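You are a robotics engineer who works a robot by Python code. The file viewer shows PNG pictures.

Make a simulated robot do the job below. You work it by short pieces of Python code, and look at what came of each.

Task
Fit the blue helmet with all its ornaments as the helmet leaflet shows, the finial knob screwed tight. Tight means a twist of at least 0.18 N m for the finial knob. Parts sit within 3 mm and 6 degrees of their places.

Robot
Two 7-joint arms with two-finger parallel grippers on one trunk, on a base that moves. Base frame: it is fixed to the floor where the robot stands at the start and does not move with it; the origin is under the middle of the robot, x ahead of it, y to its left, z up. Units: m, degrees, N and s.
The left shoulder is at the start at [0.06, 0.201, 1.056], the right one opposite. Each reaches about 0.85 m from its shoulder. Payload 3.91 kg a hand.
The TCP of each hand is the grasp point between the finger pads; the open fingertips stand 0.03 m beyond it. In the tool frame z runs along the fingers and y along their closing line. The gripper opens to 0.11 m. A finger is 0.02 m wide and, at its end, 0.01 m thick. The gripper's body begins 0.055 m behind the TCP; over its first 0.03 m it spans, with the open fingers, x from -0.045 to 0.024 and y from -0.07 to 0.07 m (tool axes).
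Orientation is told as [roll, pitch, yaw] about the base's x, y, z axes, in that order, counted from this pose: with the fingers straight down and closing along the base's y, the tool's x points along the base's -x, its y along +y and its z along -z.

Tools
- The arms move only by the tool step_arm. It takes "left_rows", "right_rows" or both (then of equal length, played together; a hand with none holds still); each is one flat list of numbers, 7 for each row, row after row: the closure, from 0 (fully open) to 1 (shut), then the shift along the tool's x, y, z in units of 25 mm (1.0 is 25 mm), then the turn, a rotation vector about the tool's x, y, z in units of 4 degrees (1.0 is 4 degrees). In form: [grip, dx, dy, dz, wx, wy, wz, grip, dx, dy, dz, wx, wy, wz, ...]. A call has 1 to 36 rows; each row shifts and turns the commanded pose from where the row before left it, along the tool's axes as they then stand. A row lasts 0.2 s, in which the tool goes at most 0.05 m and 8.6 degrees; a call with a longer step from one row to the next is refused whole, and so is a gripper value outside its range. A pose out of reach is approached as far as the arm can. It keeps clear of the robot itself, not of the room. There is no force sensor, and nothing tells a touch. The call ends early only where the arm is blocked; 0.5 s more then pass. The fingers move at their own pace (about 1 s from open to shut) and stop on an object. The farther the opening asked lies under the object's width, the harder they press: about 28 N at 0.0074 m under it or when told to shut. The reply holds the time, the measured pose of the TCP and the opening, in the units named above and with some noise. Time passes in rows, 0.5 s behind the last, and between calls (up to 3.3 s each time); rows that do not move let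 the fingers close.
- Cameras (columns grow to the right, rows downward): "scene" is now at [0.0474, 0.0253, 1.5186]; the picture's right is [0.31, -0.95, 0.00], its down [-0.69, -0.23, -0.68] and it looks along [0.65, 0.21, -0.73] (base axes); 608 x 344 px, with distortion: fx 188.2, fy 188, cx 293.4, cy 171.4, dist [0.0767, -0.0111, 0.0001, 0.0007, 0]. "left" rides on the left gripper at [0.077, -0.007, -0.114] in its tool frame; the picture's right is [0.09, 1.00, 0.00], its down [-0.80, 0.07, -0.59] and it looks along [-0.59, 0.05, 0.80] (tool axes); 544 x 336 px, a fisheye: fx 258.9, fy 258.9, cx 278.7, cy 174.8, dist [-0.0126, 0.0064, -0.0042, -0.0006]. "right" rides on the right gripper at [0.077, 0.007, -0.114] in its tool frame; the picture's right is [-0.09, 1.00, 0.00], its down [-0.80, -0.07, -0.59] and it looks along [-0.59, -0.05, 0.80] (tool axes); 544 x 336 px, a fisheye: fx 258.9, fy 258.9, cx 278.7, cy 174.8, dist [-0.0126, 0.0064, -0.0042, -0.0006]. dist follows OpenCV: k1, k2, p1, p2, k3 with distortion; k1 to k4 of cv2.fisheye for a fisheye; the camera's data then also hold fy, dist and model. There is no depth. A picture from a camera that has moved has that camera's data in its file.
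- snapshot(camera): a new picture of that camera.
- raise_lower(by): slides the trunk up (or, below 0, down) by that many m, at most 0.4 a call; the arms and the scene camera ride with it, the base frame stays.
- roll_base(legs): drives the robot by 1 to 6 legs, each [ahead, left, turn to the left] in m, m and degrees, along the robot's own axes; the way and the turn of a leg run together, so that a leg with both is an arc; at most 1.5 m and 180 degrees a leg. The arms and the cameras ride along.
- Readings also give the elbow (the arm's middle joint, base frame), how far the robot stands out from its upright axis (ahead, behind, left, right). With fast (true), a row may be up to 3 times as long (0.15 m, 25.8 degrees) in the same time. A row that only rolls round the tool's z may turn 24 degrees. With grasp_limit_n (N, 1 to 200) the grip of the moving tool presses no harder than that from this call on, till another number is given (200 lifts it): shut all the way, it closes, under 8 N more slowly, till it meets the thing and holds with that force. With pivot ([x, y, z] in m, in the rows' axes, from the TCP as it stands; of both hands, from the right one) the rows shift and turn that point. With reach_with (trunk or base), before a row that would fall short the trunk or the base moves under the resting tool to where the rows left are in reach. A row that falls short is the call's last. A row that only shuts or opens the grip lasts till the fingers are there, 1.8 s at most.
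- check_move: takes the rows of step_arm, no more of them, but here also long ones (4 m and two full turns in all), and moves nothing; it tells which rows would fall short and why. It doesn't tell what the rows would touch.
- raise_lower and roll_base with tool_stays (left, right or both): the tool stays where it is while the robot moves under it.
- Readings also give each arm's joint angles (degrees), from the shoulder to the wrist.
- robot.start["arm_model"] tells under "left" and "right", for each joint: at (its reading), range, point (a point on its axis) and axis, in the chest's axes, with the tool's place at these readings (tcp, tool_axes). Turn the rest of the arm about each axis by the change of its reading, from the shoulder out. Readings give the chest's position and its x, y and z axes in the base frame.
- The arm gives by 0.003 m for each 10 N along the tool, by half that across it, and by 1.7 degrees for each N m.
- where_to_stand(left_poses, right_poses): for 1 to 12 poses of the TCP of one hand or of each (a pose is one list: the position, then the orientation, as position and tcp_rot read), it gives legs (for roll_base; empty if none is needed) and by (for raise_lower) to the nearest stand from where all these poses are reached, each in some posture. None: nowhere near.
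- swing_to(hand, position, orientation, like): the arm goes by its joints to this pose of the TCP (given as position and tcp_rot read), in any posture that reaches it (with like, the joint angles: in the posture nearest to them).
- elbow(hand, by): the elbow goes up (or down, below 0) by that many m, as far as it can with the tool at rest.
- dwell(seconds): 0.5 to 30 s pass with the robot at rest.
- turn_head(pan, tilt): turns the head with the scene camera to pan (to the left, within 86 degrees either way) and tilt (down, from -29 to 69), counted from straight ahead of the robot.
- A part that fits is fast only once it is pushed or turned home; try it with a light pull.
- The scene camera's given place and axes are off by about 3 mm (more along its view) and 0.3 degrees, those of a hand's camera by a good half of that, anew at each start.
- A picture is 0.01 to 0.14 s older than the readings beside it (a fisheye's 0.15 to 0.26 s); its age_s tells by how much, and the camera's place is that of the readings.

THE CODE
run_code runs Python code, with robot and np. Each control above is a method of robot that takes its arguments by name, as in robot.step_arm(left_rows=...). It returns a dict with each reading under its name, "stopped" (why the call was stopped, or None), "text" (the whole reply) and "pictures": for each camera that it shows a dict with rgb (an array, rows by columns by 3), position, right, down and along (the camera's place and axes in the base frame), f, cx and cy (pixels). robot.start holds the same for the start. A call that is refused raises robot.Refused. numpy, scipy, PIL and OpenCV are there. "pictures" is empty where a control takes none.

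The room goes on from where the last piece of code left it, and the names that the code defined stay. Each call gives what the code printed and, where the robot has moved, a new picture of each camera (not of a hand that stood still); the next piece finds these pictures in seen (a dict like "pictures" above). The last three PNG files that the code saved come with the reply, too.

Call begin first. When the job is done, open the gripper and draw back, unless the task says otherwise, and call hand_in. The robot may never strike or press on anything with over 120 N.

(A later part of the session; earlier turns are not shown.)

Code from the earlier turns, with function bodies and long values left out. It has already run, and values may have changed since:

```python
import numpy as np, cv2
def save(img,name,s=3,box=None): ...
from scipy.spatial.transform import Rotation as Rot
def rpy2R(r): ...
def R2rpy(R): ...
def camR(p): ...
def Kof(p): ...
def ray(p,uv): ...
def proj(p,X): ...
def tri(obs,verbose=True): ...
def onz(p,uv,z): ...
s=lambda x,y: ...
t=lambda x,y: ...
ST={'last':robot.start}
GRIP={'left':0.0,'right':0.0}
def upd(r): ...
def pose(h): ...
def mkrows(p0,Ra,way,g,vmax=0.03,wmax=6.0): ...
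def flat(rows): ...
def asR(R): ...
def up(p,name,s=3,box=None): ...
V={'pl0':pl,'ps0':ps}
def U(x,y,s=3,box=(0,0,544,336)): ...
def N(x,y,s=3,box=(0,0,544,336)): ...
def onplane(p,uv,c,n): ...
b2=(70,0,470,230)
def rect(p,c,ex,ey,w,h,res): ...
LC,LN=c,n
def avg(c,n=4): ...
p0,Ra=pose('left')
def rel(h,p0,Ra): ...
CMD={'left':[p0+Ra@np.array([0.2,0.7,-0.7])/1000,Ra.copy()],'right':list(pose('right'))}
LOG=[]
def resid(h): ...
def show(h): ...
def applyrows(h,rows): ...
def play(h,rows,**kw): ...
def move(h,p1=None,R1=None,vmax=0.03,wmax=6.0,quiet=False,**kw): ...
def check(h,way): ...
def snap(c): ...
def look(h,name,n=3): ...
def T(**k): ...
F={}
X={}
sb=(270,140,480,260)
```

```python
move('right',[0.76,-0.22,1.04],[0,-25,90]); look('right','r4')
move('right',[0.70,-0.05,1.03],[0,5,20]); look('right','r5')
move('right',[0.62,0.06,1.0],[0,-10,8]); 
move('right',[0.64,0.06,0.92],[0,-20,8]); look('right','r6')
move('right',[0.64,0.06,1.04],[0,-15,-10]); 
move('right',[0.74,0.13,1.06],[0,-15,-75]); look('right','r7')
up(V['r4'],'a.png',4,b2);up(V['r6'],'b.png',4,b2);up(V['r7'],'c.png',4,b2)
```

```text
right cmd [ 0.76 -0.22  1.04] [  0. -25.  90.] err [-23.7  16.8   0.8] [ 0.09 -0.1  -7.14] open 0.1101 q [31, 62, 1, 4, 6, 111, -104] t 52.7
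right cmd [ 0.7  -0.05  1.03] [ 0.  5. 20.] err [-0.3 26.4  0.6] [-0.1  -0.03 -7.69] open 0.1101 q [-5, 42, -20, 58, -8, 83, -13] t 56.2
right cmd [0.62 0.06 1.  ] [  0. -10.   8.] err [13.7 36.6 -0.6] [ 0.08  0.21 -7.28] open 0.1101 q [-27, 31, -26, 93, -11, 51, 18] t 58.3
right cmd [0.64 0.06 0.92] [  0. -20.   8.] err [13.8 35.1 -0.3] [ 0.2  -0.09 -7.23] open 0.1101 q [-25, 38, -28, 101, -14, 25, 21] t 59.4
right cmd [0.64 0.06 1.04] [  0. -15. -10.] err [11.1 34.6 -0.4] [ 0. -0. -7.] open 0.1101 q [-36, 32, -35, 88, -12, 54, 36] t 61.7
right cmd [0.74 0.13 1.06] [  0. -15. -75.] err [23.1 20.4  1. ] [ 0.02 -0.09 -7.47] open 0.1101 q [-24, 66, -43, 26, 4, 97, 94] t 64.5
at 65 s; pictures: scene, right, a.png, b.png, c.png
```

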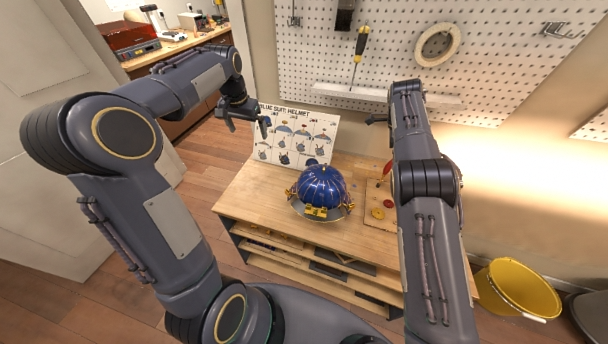

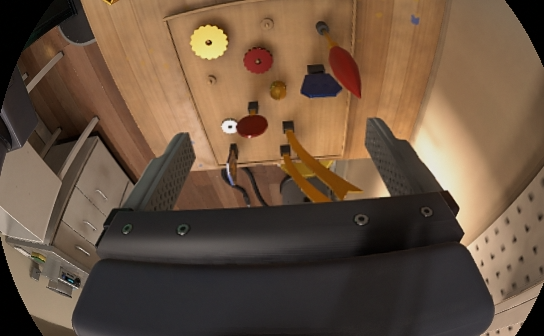

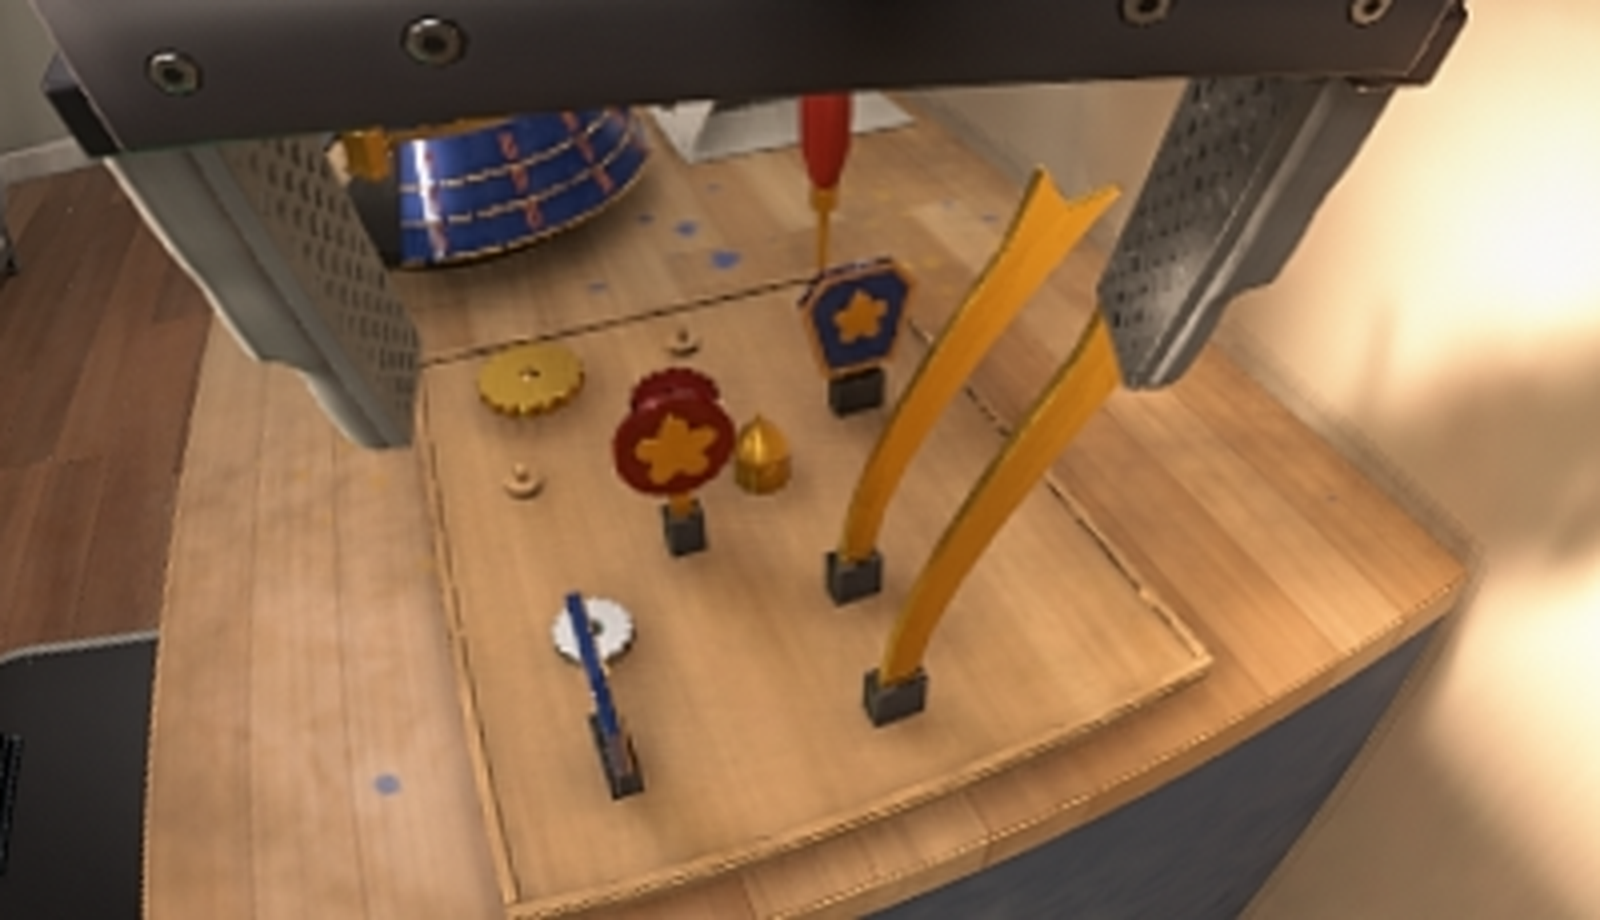

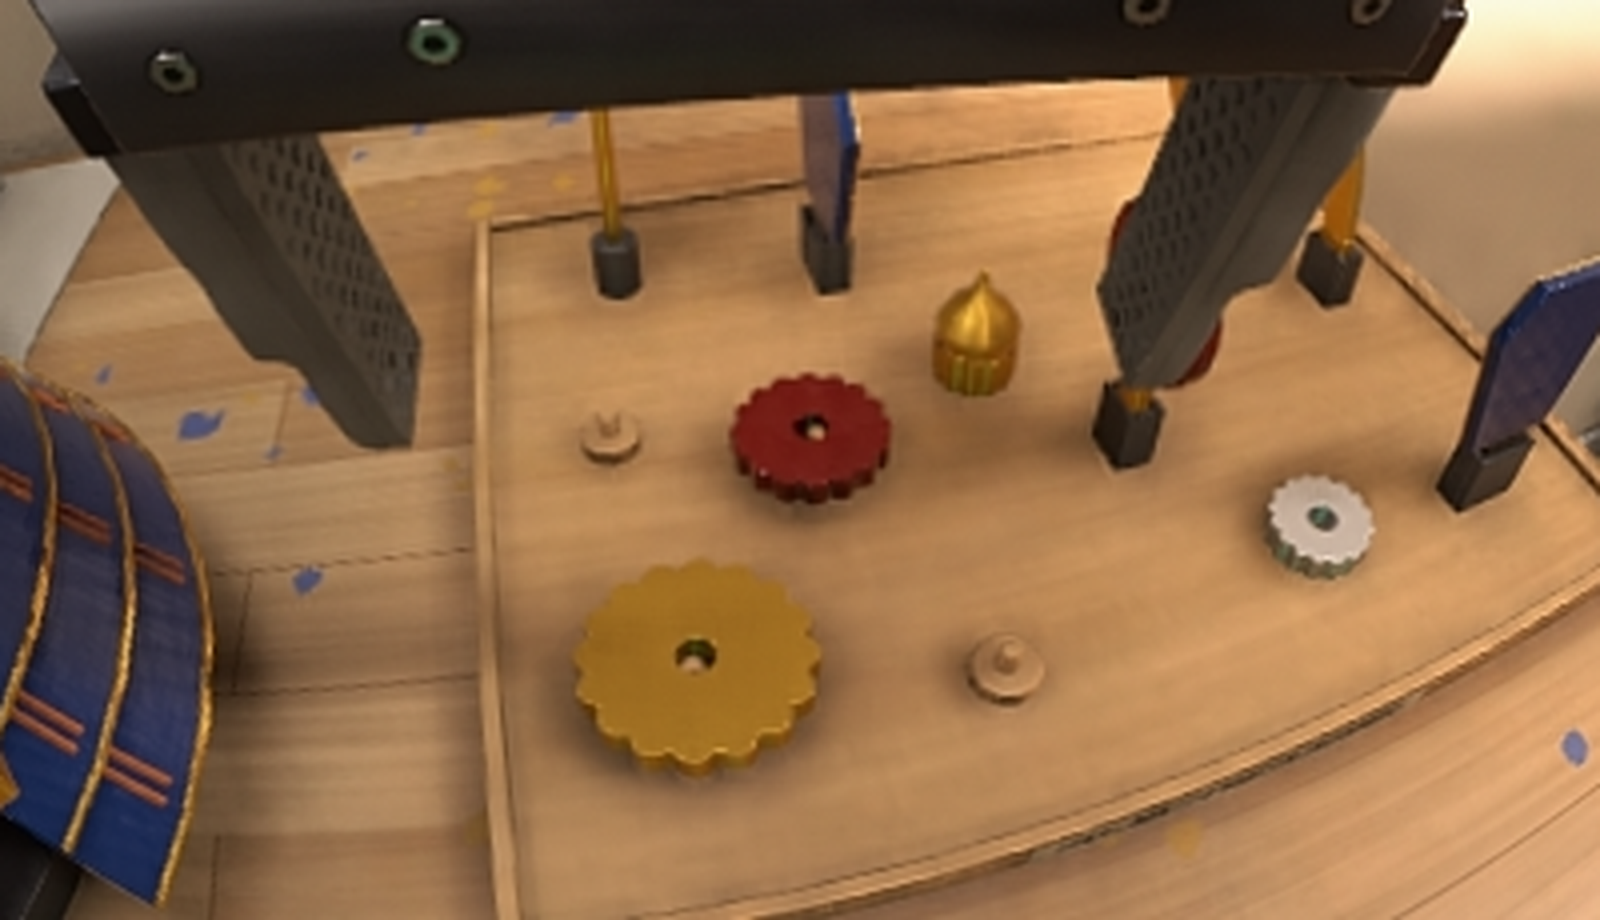

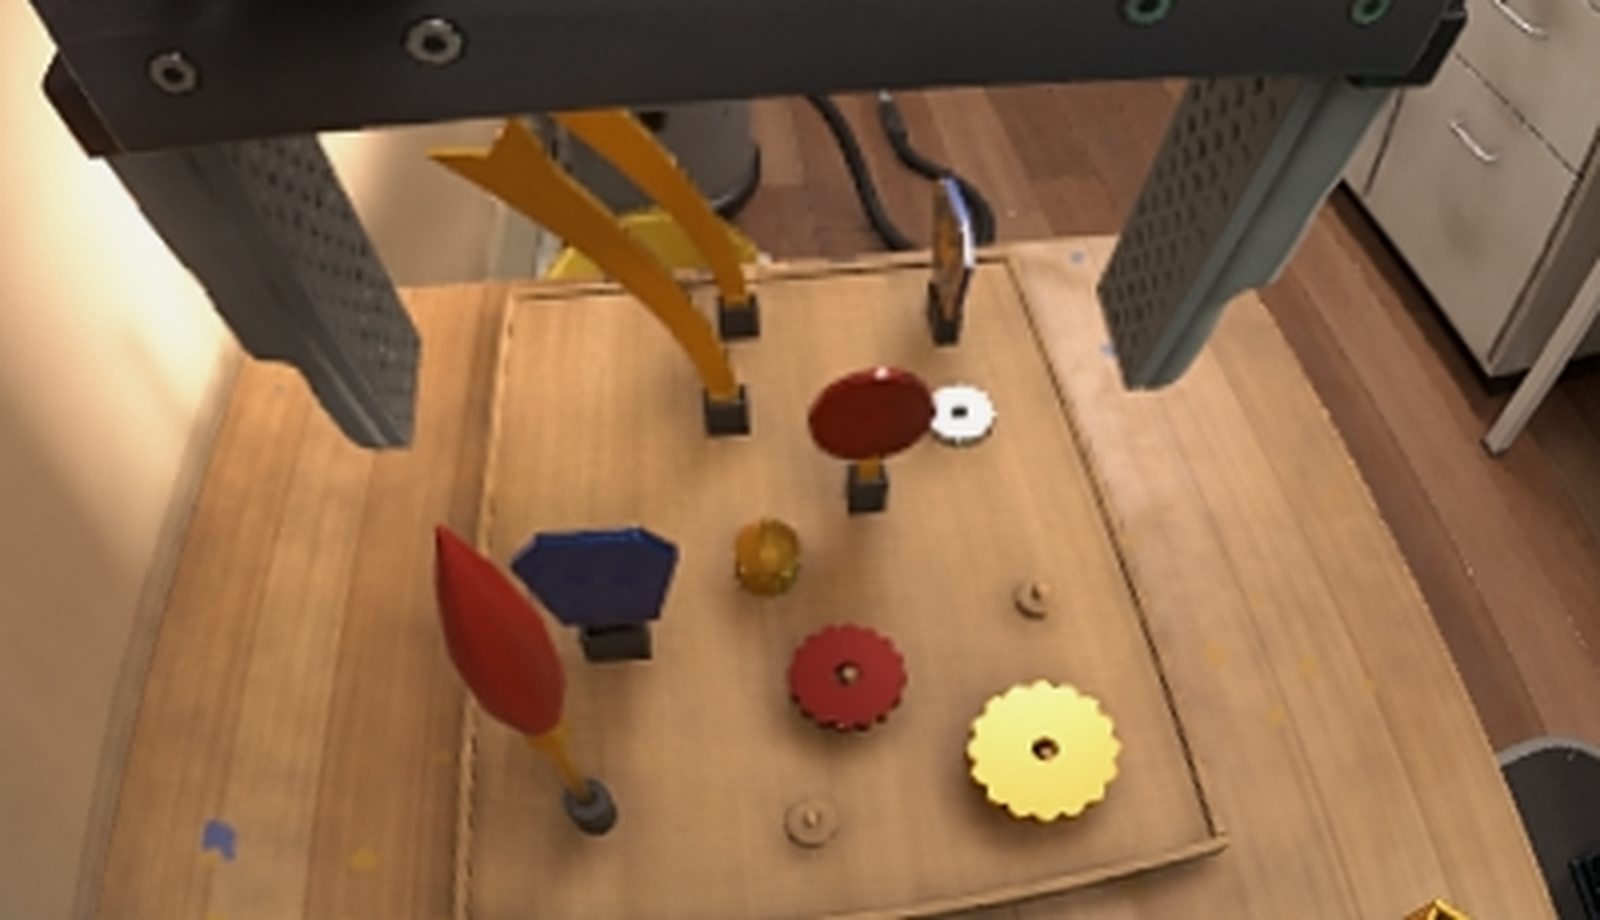

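```python
def resync(h,k,views=()):
    E=[l for l in LOG if l[0]==h][-k:]
    w=np.mean([l[4] for l in E],0);Rd=Rot.from_rotvec(np.radians(w)).as_matrix()
    td=np.mean([l[1]+l[3]/1000-Rd@l[1] for l in E],0)
    for l in E: print(np.round((l[1]+l[3]/1000-Rd@l[1]-td)*1000,1),np.round(l[4]-w,2))
    CMD[h]=[Rd@CMD[h][0]+td,Rd@CMD[h][1]]
    for n in views: V[n]['cmd']=(Rd@V[n]['cmd'][0]+td,Rd@V[n]['cmd'][1])
resync('right',6,['r4','r5','r6','r7'])
def play(h,rows,tol=(5,1.6),**kw):
    r=None
    for i in range(0,len(rows),36):
        r=upd(robot.step_arm(**{h+'_rows':flat(rows[i:i+36])},**kw))
        applyrows(h,rows[i:i+36])
        e,w=resid(h)
        if r['stopped'] or 'short' in r['text'] or (tol and (np.linalg.norm(e)>tol[0] or np.linalg.norm(w)>tol[1])):
            print(r['text']);print('STOPPED/OFF',r['stopped'],e,w);raise RuntimeError('stopped or off')
    LOG.append((h,CMD[h][0].copy(),CMD[h][1].copy(),e,w))
    return r
def okrows(h,rows):
    if len(rows)>36:
        return True
    r=robot.check_move(**{h+'_rows':flat(rows)})
    if 'every row is in reach' not in r['text']:
        print(r['text']); return False
    return True
def move(h,p1=None,R1=None,vmax=0.03,wmax=6.0,quiet=False,chk=True,**kw):
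    p,R=CMD[h]
    R1=R if R1 is None else asR(R1)
    p1=p if p1 is None else p1
    if chk and not okrows(h,mkrows(p,R,[(p1,R1)],GRIP[h],0.045,8)): raise RuntimeError('not in reach')
    r=play(h,mkrows(p,R,[(p1,R1)],GRIP[h],vmax,wmax),**kw)
    if not quiet: show(h)
    return r
show('right'); print(ST['last']['text'])
```

```text
[-0.5 -3.6  0.8] [ 0.05 -0.08  0.16]
[ 0.8 -0.2  0.5] [-0.15 -0.01 -0.39]
[ 0.1  0.7 -0.8] [0.03 0.22 0.02]
[ 0.4  1.6 -0.5] [ 0.15 -0.07  0.07]
[-2.3  1.2 -0.6] [-0.05  0.02  0.3 ]
[1.6 0.3 0.7] [-0.03 -0.08 -0.17]
right cmd [0.7615 0.1501 1.0603] [  0.  -15.  -82.3] err [1.2 0.4 1. ] [-0.04 -0.08 -0.07] open 0.1101 q [-24, 66, -43, 26, 4, 97, 94] t 65.0
clock: 65.0
left_position: [0.5486, 0.6215, 1.1494]
left_tcp_rot: [-0.1, -9.9, 8.0]
left_opening: 0.11
left_joint angles: [-1.8, 17.3, -8.2, 72.2, -16.4, 78.6, -6.0]
left_elbow: [0.211, 0.5422, 1.3611]
right_position: [0.7627, 0.1505, 1.0613]
right_tcp_rot: [0.1, -15.0, -82.4]
right_opening: 0.1101
right_joint angles: [-24.3, 66.2, -43.0, 26.2, 3.7, 96.8, 93.6]
right_elbow: [0.4502, 0.1344, 1.2292]
trunk travel left (down, up): [-0.5, 0.09]
robot x, y, heading: [0.0927, 0.2106, 7.8]
stands out: [0.724, 0.287, 0.412, 0.293]
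chest position: [0.0942, 0.2143, 1.0561]
chest axes: [[0.9907, 0.1363, -0.0025], [-0.1363, 0.9907, -0.0007], [0.0023, 0.001, 1.0]]
head pan, tilt: [18.2, 46.9]
at 65 s; pictures: none, as the robot has not moved
```

```python
move('right',[0.62,0.12,1.12],[0,-10,-10])
move('right',[0.56,0.25,1.12],[0,-5,8]); look('right','h0')
move('right',[0.47,0.32,1.03],[0,-5,8]); look('right','h1')
move('right',[0.50,0.22,1.03],[0,-10,40]); look('right','h2')
up(V['h0'],'a.png',4,b2);up(V['h1'],'b.png',4,b2);up(V['h2'],'c.png',4,b2)
```

```text
right cmd [0.62 0.12 1.12] [ -0. -10. -10.] err [-0.2 -0.3  0.4] [-0.19  0.03  0.27] open 0.1101 q [-40, 26, -32, 81, -12, 72, 31] t 68.1
right cmd [0.56 0.25 1.12] [-0. -5.  8.] err [ 2.2 -0.8 -0.5] [-0.09 -0.11 -0.41] open 0.1101 q [-49, 32, -25, 78, -8, 77, 28] t 69.6
right cmd [0.47 0.32 1.03] [ 0. -5.  8.] err [-1.   0.6 -0.7] [-0.11  0.08  0.39] open 0.1101 q [-60, 36, -22, 95, -7, 61, 43] t 72.0
right cmd [0.5  0.22 1.03] [ -0. -10.  40.] err [-0.3 -0.4  1.3] [0.3  0.25 0.17] open 0.1101 q [-44, 21, -17, 108, -13, 52, 3] t 74.3
at 75 s; pictures: scene, right, a.png, b.png, c.png
```

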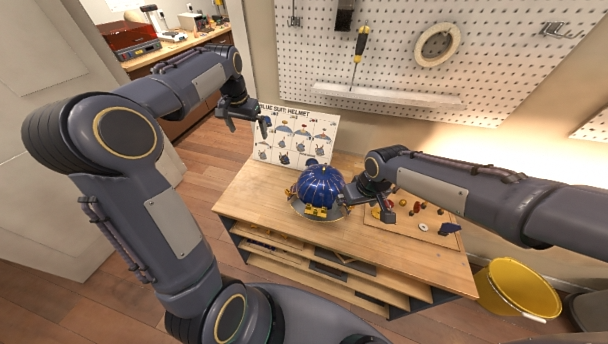

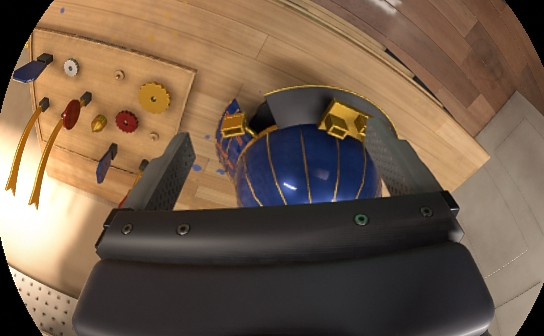

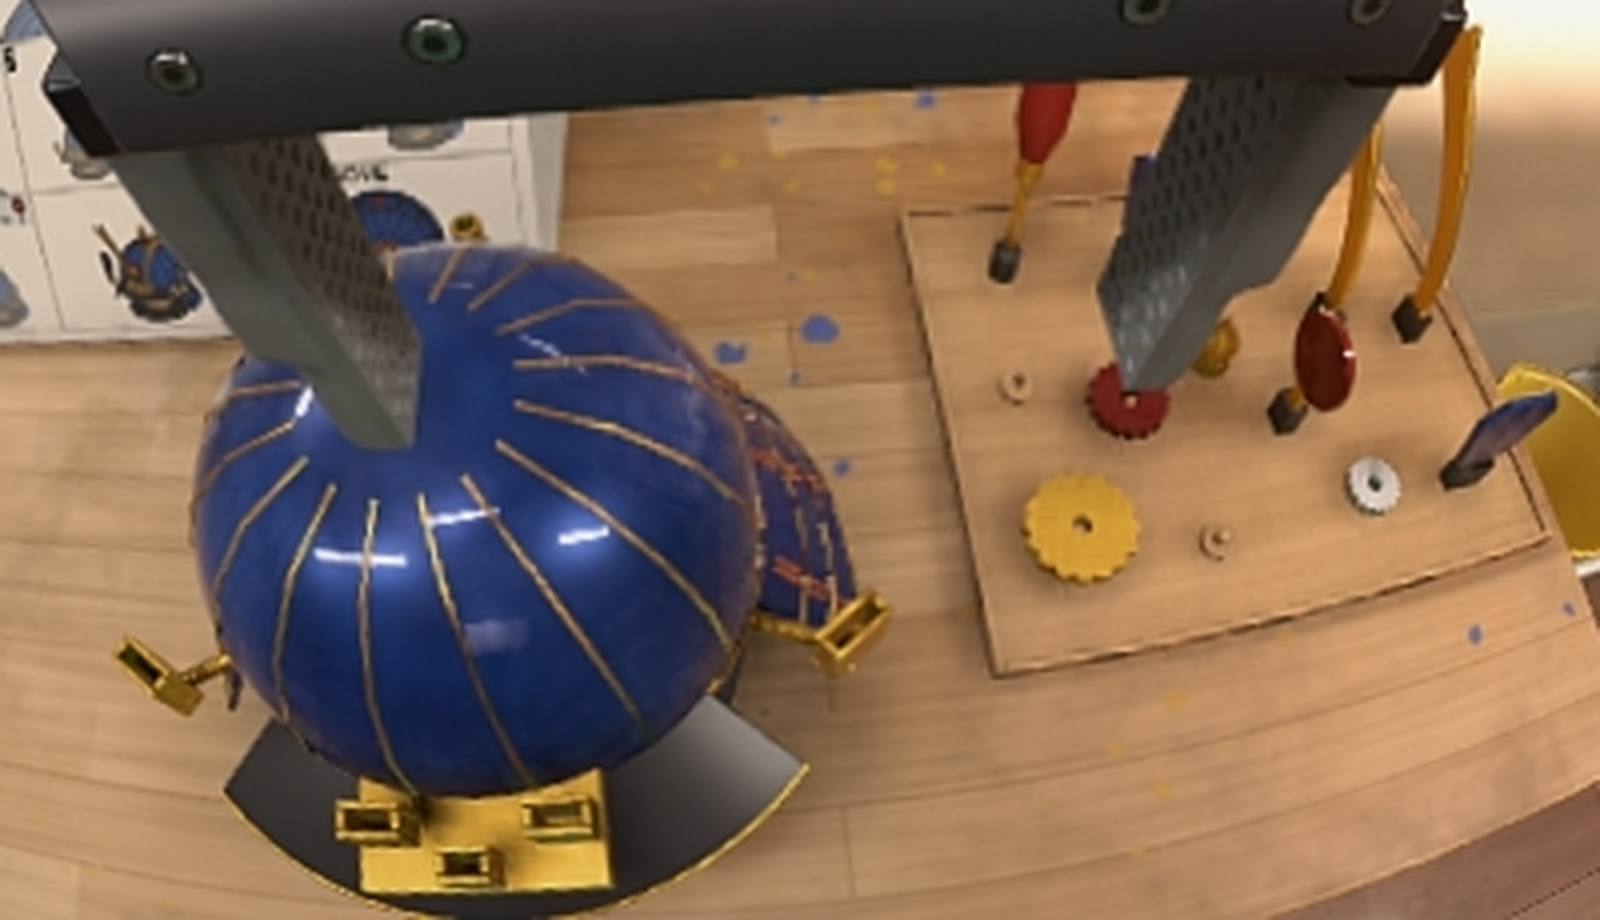

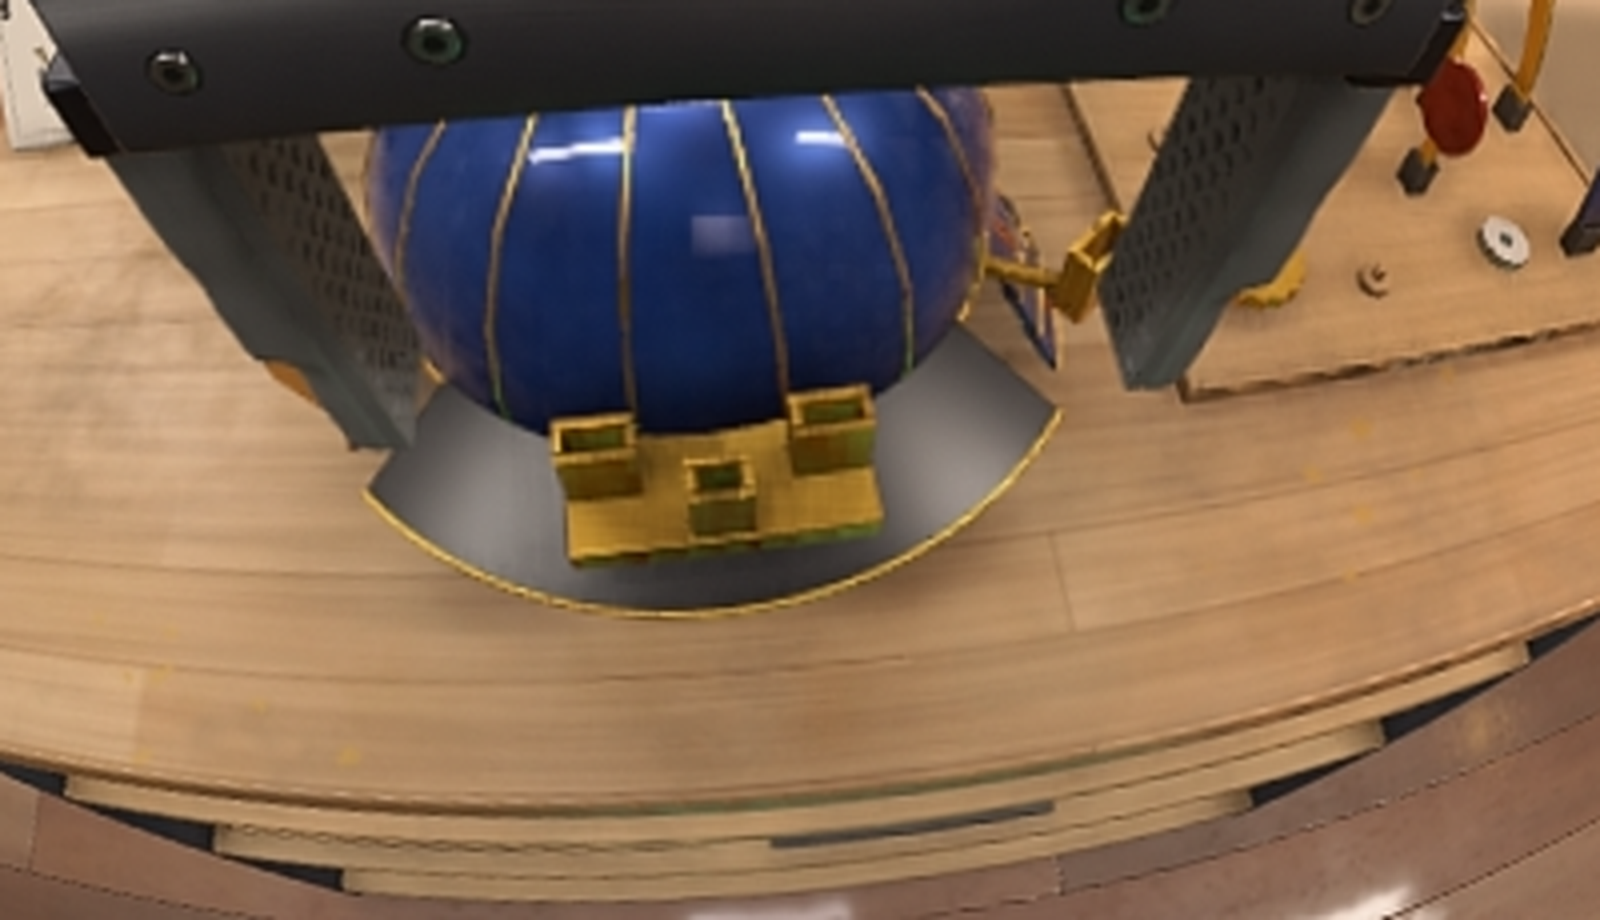

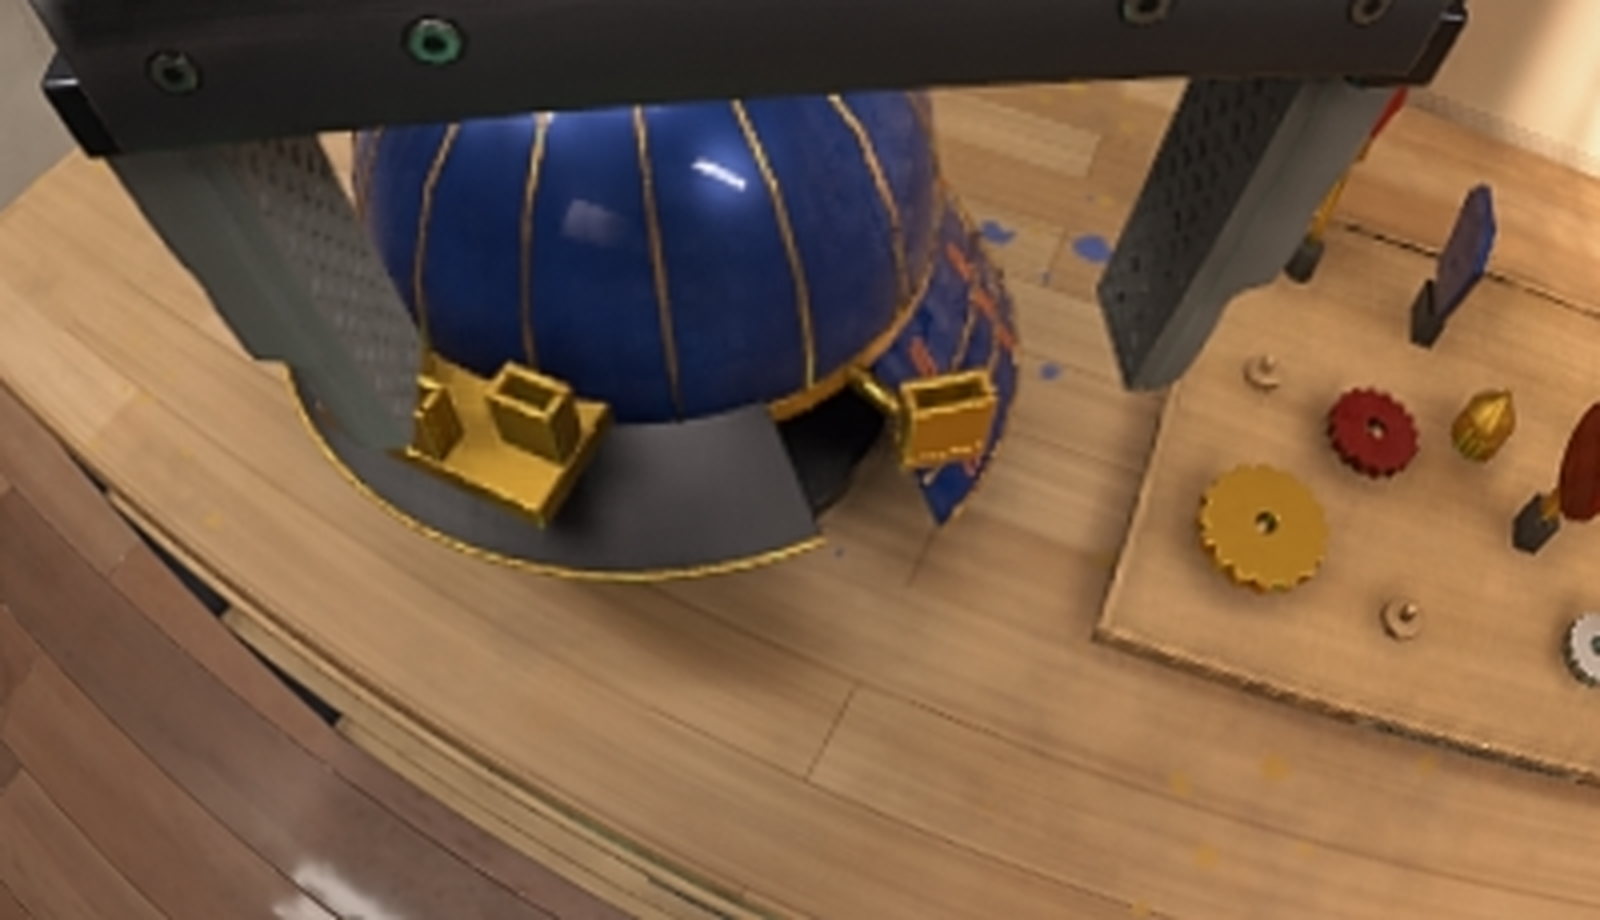

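```python
move('right',[0.52,0.24,1.12],[0,-10,40])
move('right',[0.60,0.33,1.10],[0,-10,25]); look('right','h3')
move('right',[0.68,0.30,1.08],[0,0,60]); look('right','h4')
move('right',[0.60,0.27,1.09],[0,-25,70]); look('right','h5')
up(V['h3'],'a.png',4,b2);up(V['h4'],'b.png',4,b2);up(V['h5'],'c.png',4,b2)
```

```text
right cmd [0.52 0.24 1.12] [  0. -10.  40.] err [-0.3 -1.2  1.7] [0.09 0.2  0.03] open 0.1101 q [-48, 21, -18, 91, -11, 69, 2] t 76.1
right cmd [0.6  0.33 1.1 ] [  0. -10.  25.] err [2.  0.9 1.3] [-0.09 -0.04  0.08] open 0.1101 q [-46, 43, -19, 66, -7, 73, 15] t 77.6
right cmd [0.68 0.3  1.08] [ 0.  0. 60.] err [-0.4 -1.2  2.5] [-0.14 -0.04  0.  ] open 0.1101 q [-30, 58, -10, 38, -9, 93, -28] t 79.9
right cmd [0.6  0.27 1.09] [ -0. -25.  70.] err [-0.5 -0.5  1.1] [-0.12 -0.34 -0.27] open 0.1101 q [-26, 28, -2, 86, -2, 54, -40] t 81.8
at 82 s; pictures: scene, right, a.png, b.png, c.png
```

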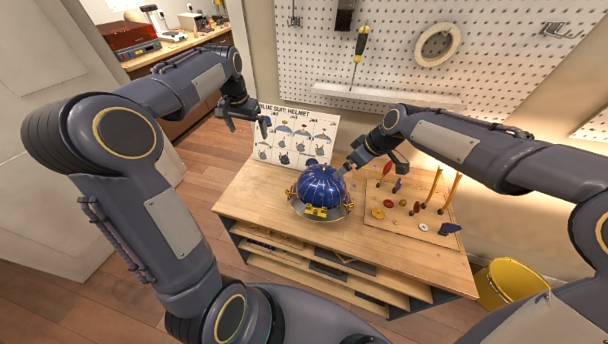

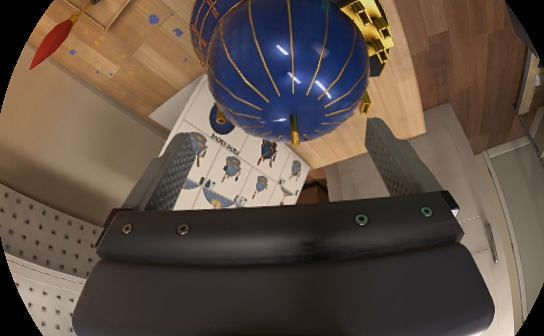

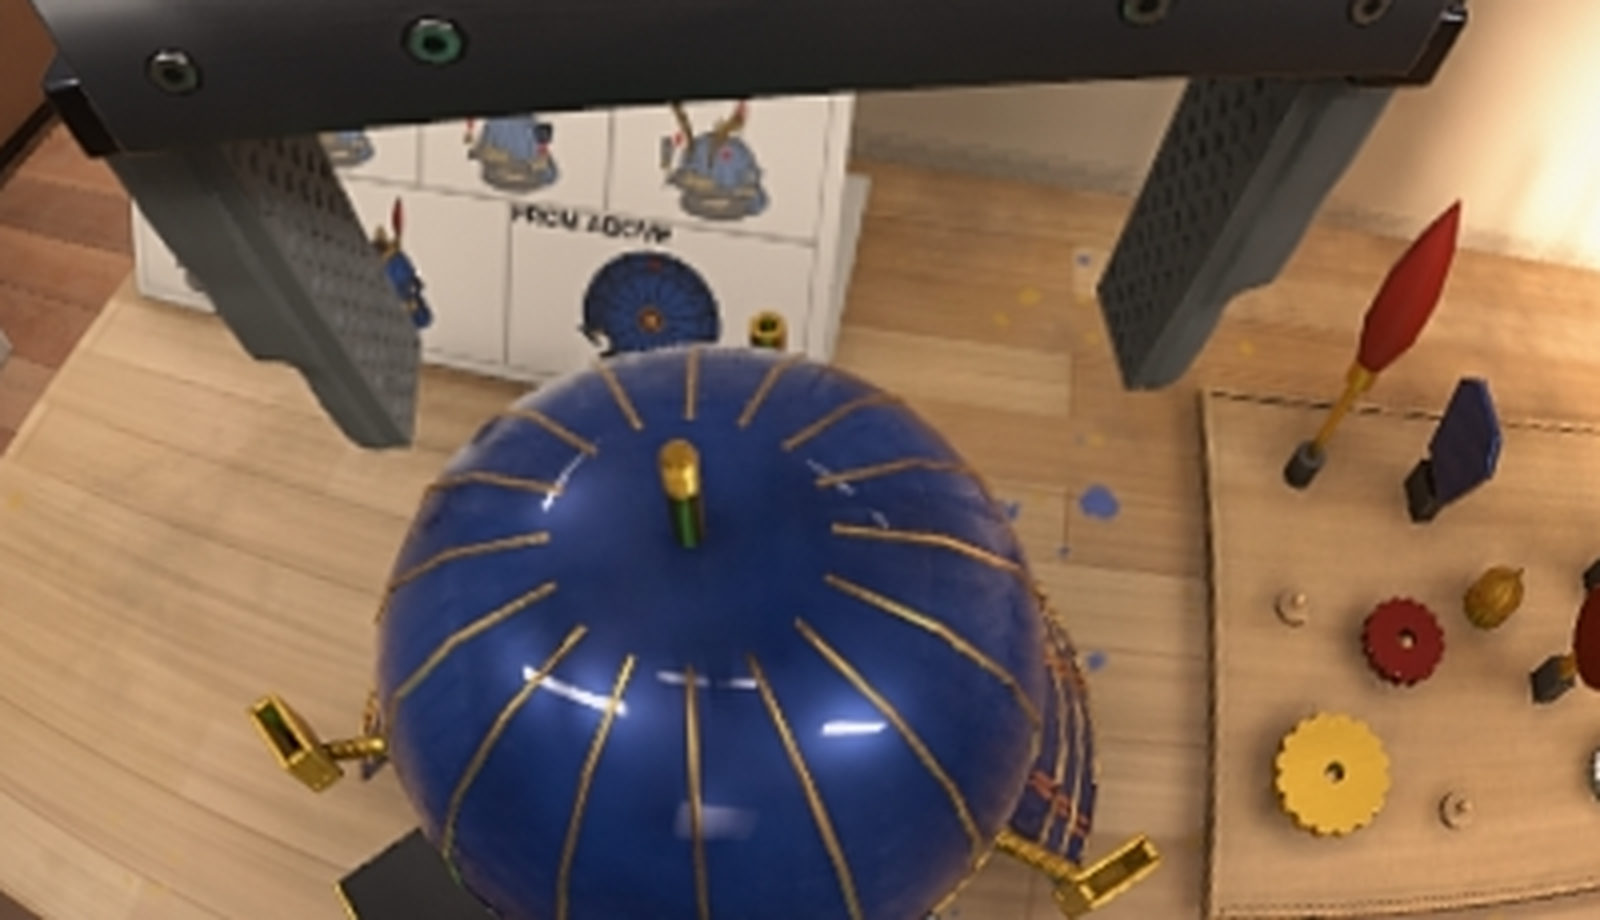

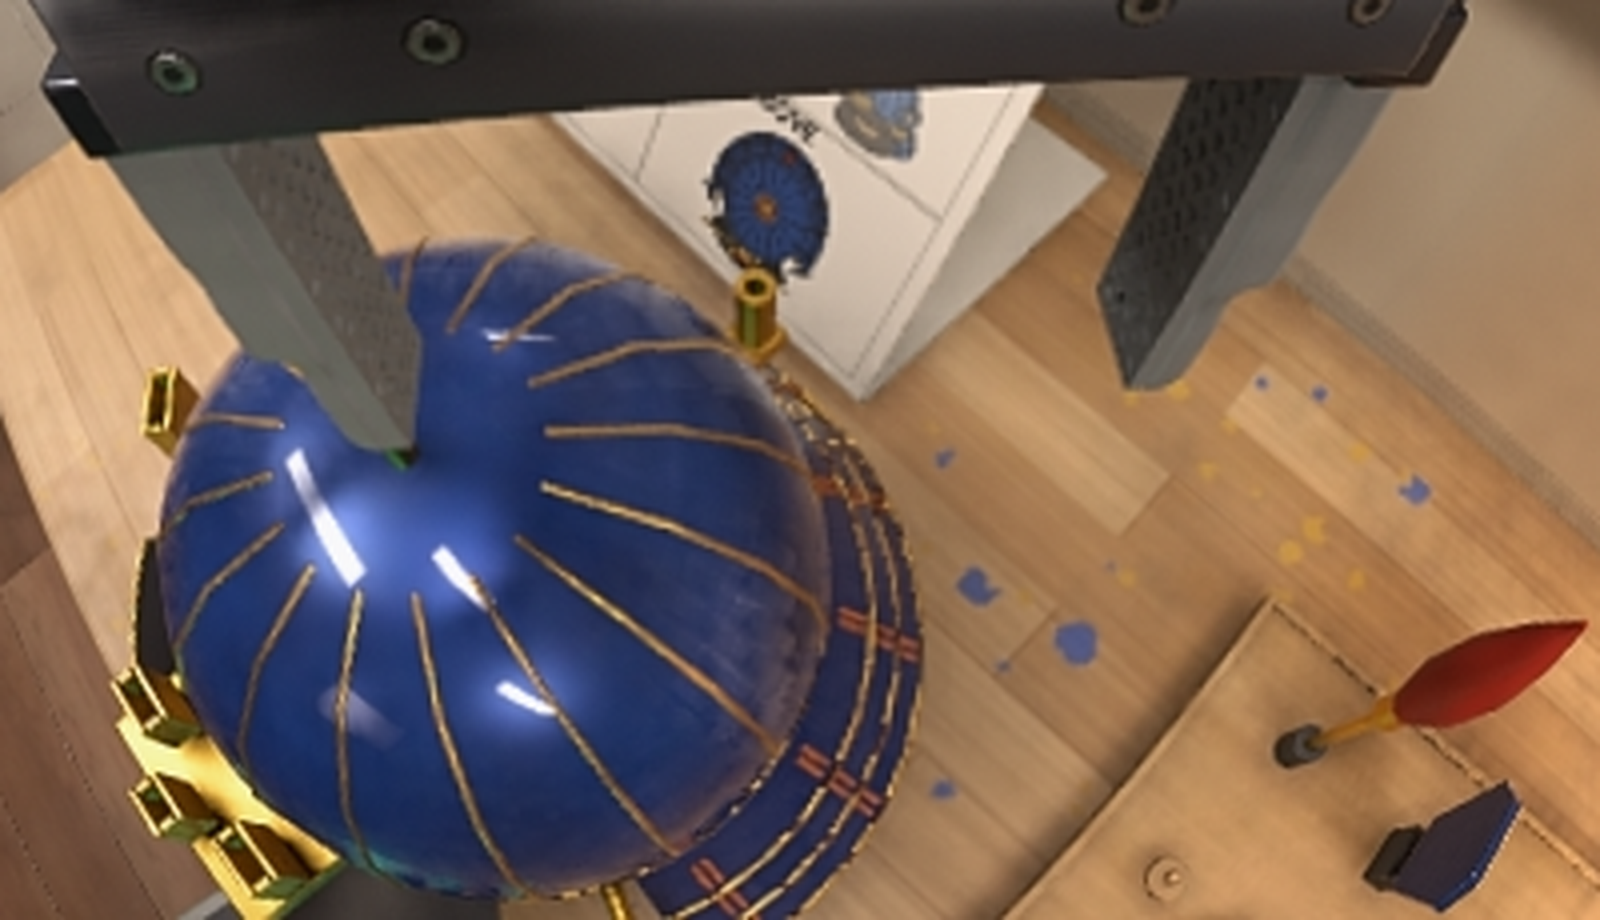

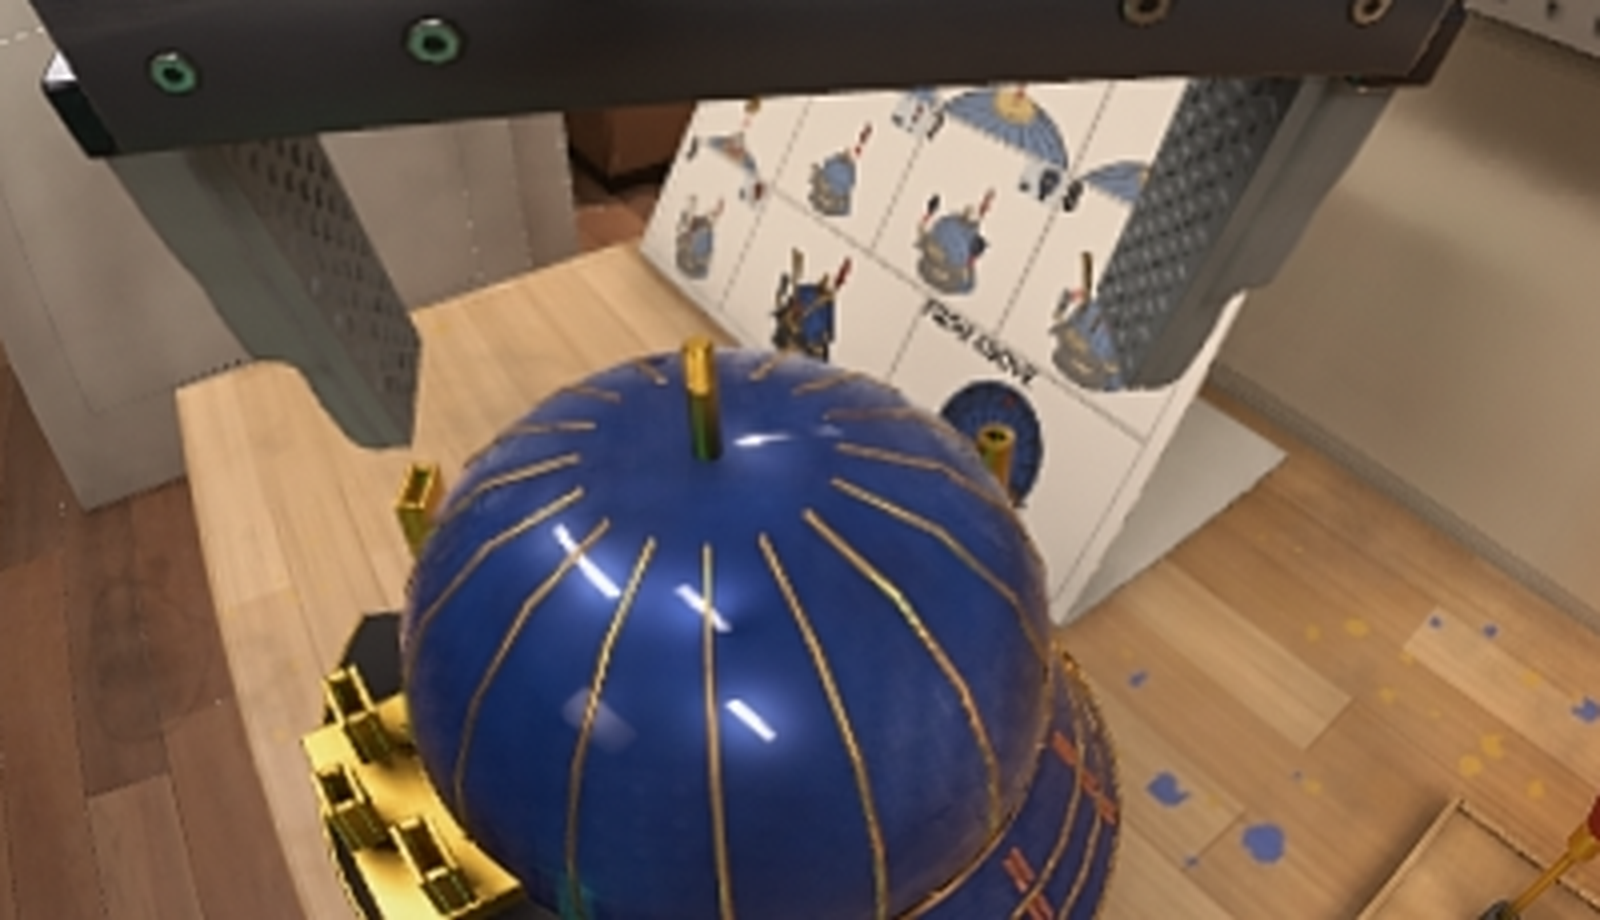

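```python
from scipy.optimize import least_squares
from scipy.sparse import lil_matrix
resync_views=['r4','r5','r6','r7','h0','h1','h2','h3','h4','h5']
resync('right',12,resync_views)
# nominal hand-eye
HE={}
for c in('right','left'):
    ps=[v for v in V.values() if v.get('cam')==c and 'meas' in v] or [snap(c)]
    ts=[v['meas'][1].T@(v['position']-v['meas'][0]) for v in ps]
    Rs=Rot.from_matrix([v['meas'][1].T@camR(v) for v in ps])
    HE[c]=[np.mean(ts,0),Rs.mean().as_matrix()]
    print(c,HE[c][0],np.std(ts,0),np.degrees((Rs*Rs.mean().inv()).as_rotvec()).std(0))
HE0={k:[v[0].copy(),v[1].copy()] for k,v in HE.items()}
def setpose(v,p,R):
    t,Rc=HE[v['cam']]; M=R@Rc
    v['position']=p+R@t; v['right'],v['down'],v['along']=M[:,0],M[:,1],M[:,2]; v['tool']=(p,R)
def gmask(cam):
    m=np.zeros((336,544),np.uint8)
    if cam=='right':
        pts=[U(x,y,4,b2) for x,y in [(30,70),(90,170),(245,370),(345,460),(425,460),(432,340),(335,140),(1175,88),(1088,285),(1120,400),(1190,398),(1290,295),(1450,90),(1480,0)]]+[(60,335),(490,335),(495,290)]
    else:
        pts=[U(x,y,4,b2) for x,y in [(85,0),(120,80),(260,290),(360,392),(430,392),(452,285),(372,88),(1195,143),(1098,345),(1105,452),(1180,450),(1285,362),(1465,180),(1530,10)]]+[(60,290),(70,335),(485,335)]
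    cv2.fillPoly(m,[np.round(pts).astype(np.int32)],1)
    yy,xx=np.mgrid[:336,:544]
    m[np.hypot(xx-278.7,yy-174.8)>275]=1; m[:3]=1; m[:,:3]=1; m[:,-3:]=1
    return m
GM={c:gmask(c) for c in('right','left')}
def patch(v,X,ex,ey,hs,res):
    k=int(round(hs/res));xs=np.arange(-k,k+1)*res
    G=X+xs[None,:,None]*ex+xs[:,None,None]*ey
    uv=proj(v,G.reshape(-1,3)).reshape(len(xs),len(xs),2).astype(np.float32)
    bad=cv2.remap(GM[v['cam']],uv[...,0],uv[...,1],cv2.INTER_NEAREST,borderValue=1)
    return cv2.remap(v['rgb'].astype(np.float32),uv[...,0],uv[...,1],cv2.INTER_CUBIC),bad
def nrm(a):
    a=np.log(np.maximum(a,1)+10); return cv2.GaussianBlur(a,(0,0),1.0)-cv2.GaussianBlur(a,(0,0),10)
def match(f,v,sr=0.006):
    ref=V[f['ref']];hs=f['hs'];res=f['res'];ex,ey=f['ex'],f['ey'];X=f['X']
    d=v['position']-X
    if abs(d@np.cross(ex,ey))/np.linalg.norm(d)<0.35: return None
    A,ba=patch(ref,X,ex,ey,hs+sr,res);B,bb=patch(v,X,ex,ey,hs+sr,res)
    m=int(round((hs+sr)/res))-int(round(hs/res))
    if bb[m//2:-m//2,m//2:-m//2].any() or ba[m:-m,m:-m].any(): return None
    C=cv2.matchTemplate(nrm(B),nrm(A)[m:-m,m:-m],cv2.TM_CCOEFF_NORMED)
    j,i=np.unravel_index(C.argmax(),C.shape)
    if C[j,i]<f.get('thr',0.8) or min(i,j)==0 or max(i,j)==2*m: return None
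    W=C[j-1:j+2,i-1:i+2];g=np.array([W[1,2]-W[1,0],W[2,1]-W[0,1]])/2
    H=np.array([[W[1,2]+W[1,0]-2*W[1,1],(W[2,2]+W[0,0]-W[0,2]-W[2,0])/4],[0,W[2,1]+W[0,1]-2*W[1,1]]]);H[1,0]=H[0,1]
    ev=np.linalg.eigvalsh(-H)
    if ev[0]<0.15*ev[1] or ev[0]<=0: return None
    o=(np.array([i-m,j-m])-np.linalg.solve(H,g))*res
    return proj(v,X+o[0]*ex+o[1]*ey)
RV=['r0','r1','r2','r3','r4','r5','r6','r7','h0','h1','h2','h3','h4','h5']
for n in RV:
    v=V[n]; setpose(v,(v['cmd'][0]+v['meas'][0])/2,Rot.from_matrix([v['cmd'][1],v['meas'][1]]).mean().as_matrix())
setpose(V['r4'],*V['r4']['meas'])
FE=[];ex0,ey0=np.array([1.,0,0]),np.array([0,1.,0])
def addf(ref,uv,c,n,hs,res=0.0005,thr=0.8,name=None):
    n=np.array(n,float);Xp=onplane(V[ref],uv,np.array(c,float),n)
    ex=np.cross([0,1,0],n);ex/=np.linalg.norm(ex);ey=np.cross(n,ex)
    FE.append(dict(ref=ref,uv=np.array(uv,float),X=Xp,ex=ex,ey=ey,hs=hs,res=res,thr=thr,name=name))
Z=[0,0,1]
for xy in [(945,458),(977,586),(1076,641),(944,789),(1262,383),(1319,394),(1414,490),(1302,540),(1356,580),(1122,573),(1358,452),(1210,470),(1003,666),(1165,474),(1122,533)]: addf('h4',U(*xy,4,b2),[0,0,0.780],Z,0.013)
for xy in [(1074,874),(1258,840),(563,902),(744,848)]: addf('r1',U(*xy,4,b2),[0,0,0.780],Z,0.013)
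for xy in [(1180,783),(1275,768),(1207,856),(852,686),(808,778),(213,520),(838,552)]: addf('h2',U(*xy,4,b2),[0,0,0.780],Z,0.013)
for xy in [(350,756),(258,706),(168,670),(1054,534),(1072,630)]: addf('h1',U(*xy,4,b2),[0,0,0.780],Z,0.013)
for nm,xy,hs in [('gold',(456,662),0.036),('red',(571,499),0.029),('silver',(928,646),0.022)]: addf('r1',U(*xy,4,b2),X[nm],Z,hs,name=nm,thr=0.7)
for xy in [(333,824),(1238,738),(398,246)]: addf('r1',U(*xy,4,b2),[0,0,0.788],Z,0.013)
for xy in [(651,320),(590,225),(520,160),(725,180),(812,246),(548,133)]: addf('h3',U(*xy,4,b2),LC,LN,0.022,thr=0.7)
for xy in [(815,305),(948,250),(832,182),(697,245)]: addf('h5',U(*xy,4,b2),LC,LN,0.03,thr=0.7)
def matchall(views,sr=0.006):
    for f in FE:
        # keep X on the ref ray
        r=V[f['ref']];f['X']=onplane(r,f['uv'],f['X'],np.cross(f['ex'],f['ey']))
        f.setdefault('obs',{});f['obs'][f['ref']]=f['uv']
        for n in views:
            if n==f['ref']: continue
            f['obs'].pop(n,None)
            o=match(f,V[n],sr)
            if o is not None: f['obs'][n]=o
matchall(RV,0.008)
print([len(f['obs']) for f in FE]);print({n:sum(n in f['obs'] for f in FE) for n in RV})
```

```text
[14.2 27.  -1.2] [ 0.09  0.2  -4.89]
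[14.3 26.4 -0.9] [ 0.2  -0.09 -4.84]
[11.6 25.9 -1. ] [ 0.   -0.01 -4.61]
[20.7 15.9  0.4] [ 0.02 -0.1  -5.08]
[-2.3 -9.8 -0.2] [-0.19  0.03  2.66]
[ -5.3 -12.7  -1.1] [-0.08 -0.12  1.98]
[-11.5 -15.   -1.3] [-0.11  0.08  2.78]
[ -6.6 -14.8   0.7] [0.31 0.25 2.56]
[ -7.5 -14.8   1.1] [0.09 0.2  2.43]
[-8.8 -9.3  0.7] [-0.08 -0.05  2.48]
[-9.9 -8.1  2. ] [-0.13 -0.04  2.39]
[ -8.8 -10.7   0.5] [-0.12 -0.35  2.12]
right [ 0.07561399  0.00718372 -0.11451043] [0.00125795 0.00105661 0.00099742] [0.06587722 0.08110275 0.1058696 ]
left [ 0.07724032 -0.00634176 -0.11396616] [0. 0. 0.] [0. 0. 0.]
[5, 7, 7, 5, 2, 2, 3, 4, 3, 5, 2, 2, 6, 5, 6, 1, 5, 1, 1, 1, 7, 6, 6, 4, 1, 1, 1, 1, 1, 5, 4, 3, 4, 10, 1, 2, 1, 1, 4, 1, 3, 1, 1, 1, 1, 1, 1]
{'r0': 11, 'r1': 14, 'r2': 9, 'r3': 8, 'r4': 1, 'r5': 12, 'r6': 6, 'r7': 4, 'h0': 13, 'h1': 10, 'h2': 13, 'h3': 12, 'h4': 15, 'h5': 18}
at 82 s; pictures: none, as the robot has not moved
```

```python
def refit(h,use,allv):
    w=np.mean([Rot.from_matrix(V[n]['meas'][1]@V[n]['cmd'][1].T).as_rotvec() for n in use],0);Rd=Rot.from_rotvec(w).as_matrix()
    td=np.mean([V[n]['meas'][0]-Rd@V[n]['cmd'][0] for n in use],0)
    CMD[h]=[Rd@CMD[h][0]+td,Rd@CMD[h][1]]
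    for n in allv: V[n]['cmd']=(Rd@V[n]['cmd'][0]+td,Rd@V[n]['cmd'][1])
refit('right',resync_views[1:],resync_views)
LOG.clear()
for n in RV:
    v=V[n];print(n,np.round((v['meas'][0]-v['cmd'][0])*1000,1),np.round(np.degrees(Rot.from_matrix(v['meas'][1]@v['cmd'][1].T).as_rotvec()),2))
show('right')
a=snap('right');print(a['meas'][1].T@(a['position']-a['meas'][0]),a['cmd'][1].T@(a['position']-a['cmd'][0]))
```

```text
r0 [-0.9  1.4 -0.5] [ 0.2   0.03 -0.18]
r1 [ 1.3  1.  -1.2] [ 0.09  0.11 -0.29]
r2 [-0.  -0.1 -0.6] [ 0.03  0.41 -0.15]
r3 [-1.9  0.3 -0.7] [-0.13 -0.13  0.12]
r4 [-1.  -3.6 -0.2] [ 0.08 -0.09  0.03]
r5 [ 0.4 -0.5 -0.6] [-0.01  0.02 -0.33]
r6 [-0.4  1.9 -1. ] [ 0.18 -0.08  0.04]
r7 [0.7 0.3 0.3] [ 0.   -0.08 -0.11]
h0 [ 1.5 -1.2 -1. ] [-0.07  0.08  0.36]
h1 [-1.1  0.6 -1.1] [-0.07  0.08  0.36]
h2 [-0.8 -0.3  0.7] [ 0.19  0.12 -0.  ]
h3 [1.1 1.  0.5] [-0.05 -0.05  0.05]
h4 [-0.9 -1.1  1.9] [-0.05  0.05 -0.14]
h5 [-0.6 -0.5  0.4] [-0.12 -0.14 -0.22]
right cmd [0.6004 0.27   1.0907] [ -0. -25.  70.] err [-0.6 -0.5  0.4] [-0.12 -0.14 -0.22] open 0.1101 q [-26, 28, -2, 86, -2, 54, -40] t 82.3
[ 0.07450979  0.00664368 -0.11244542] [ 0.07484614  0.00770938 -0.11319613]
at 82 s; pictures: none, as the robot has not moved
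```

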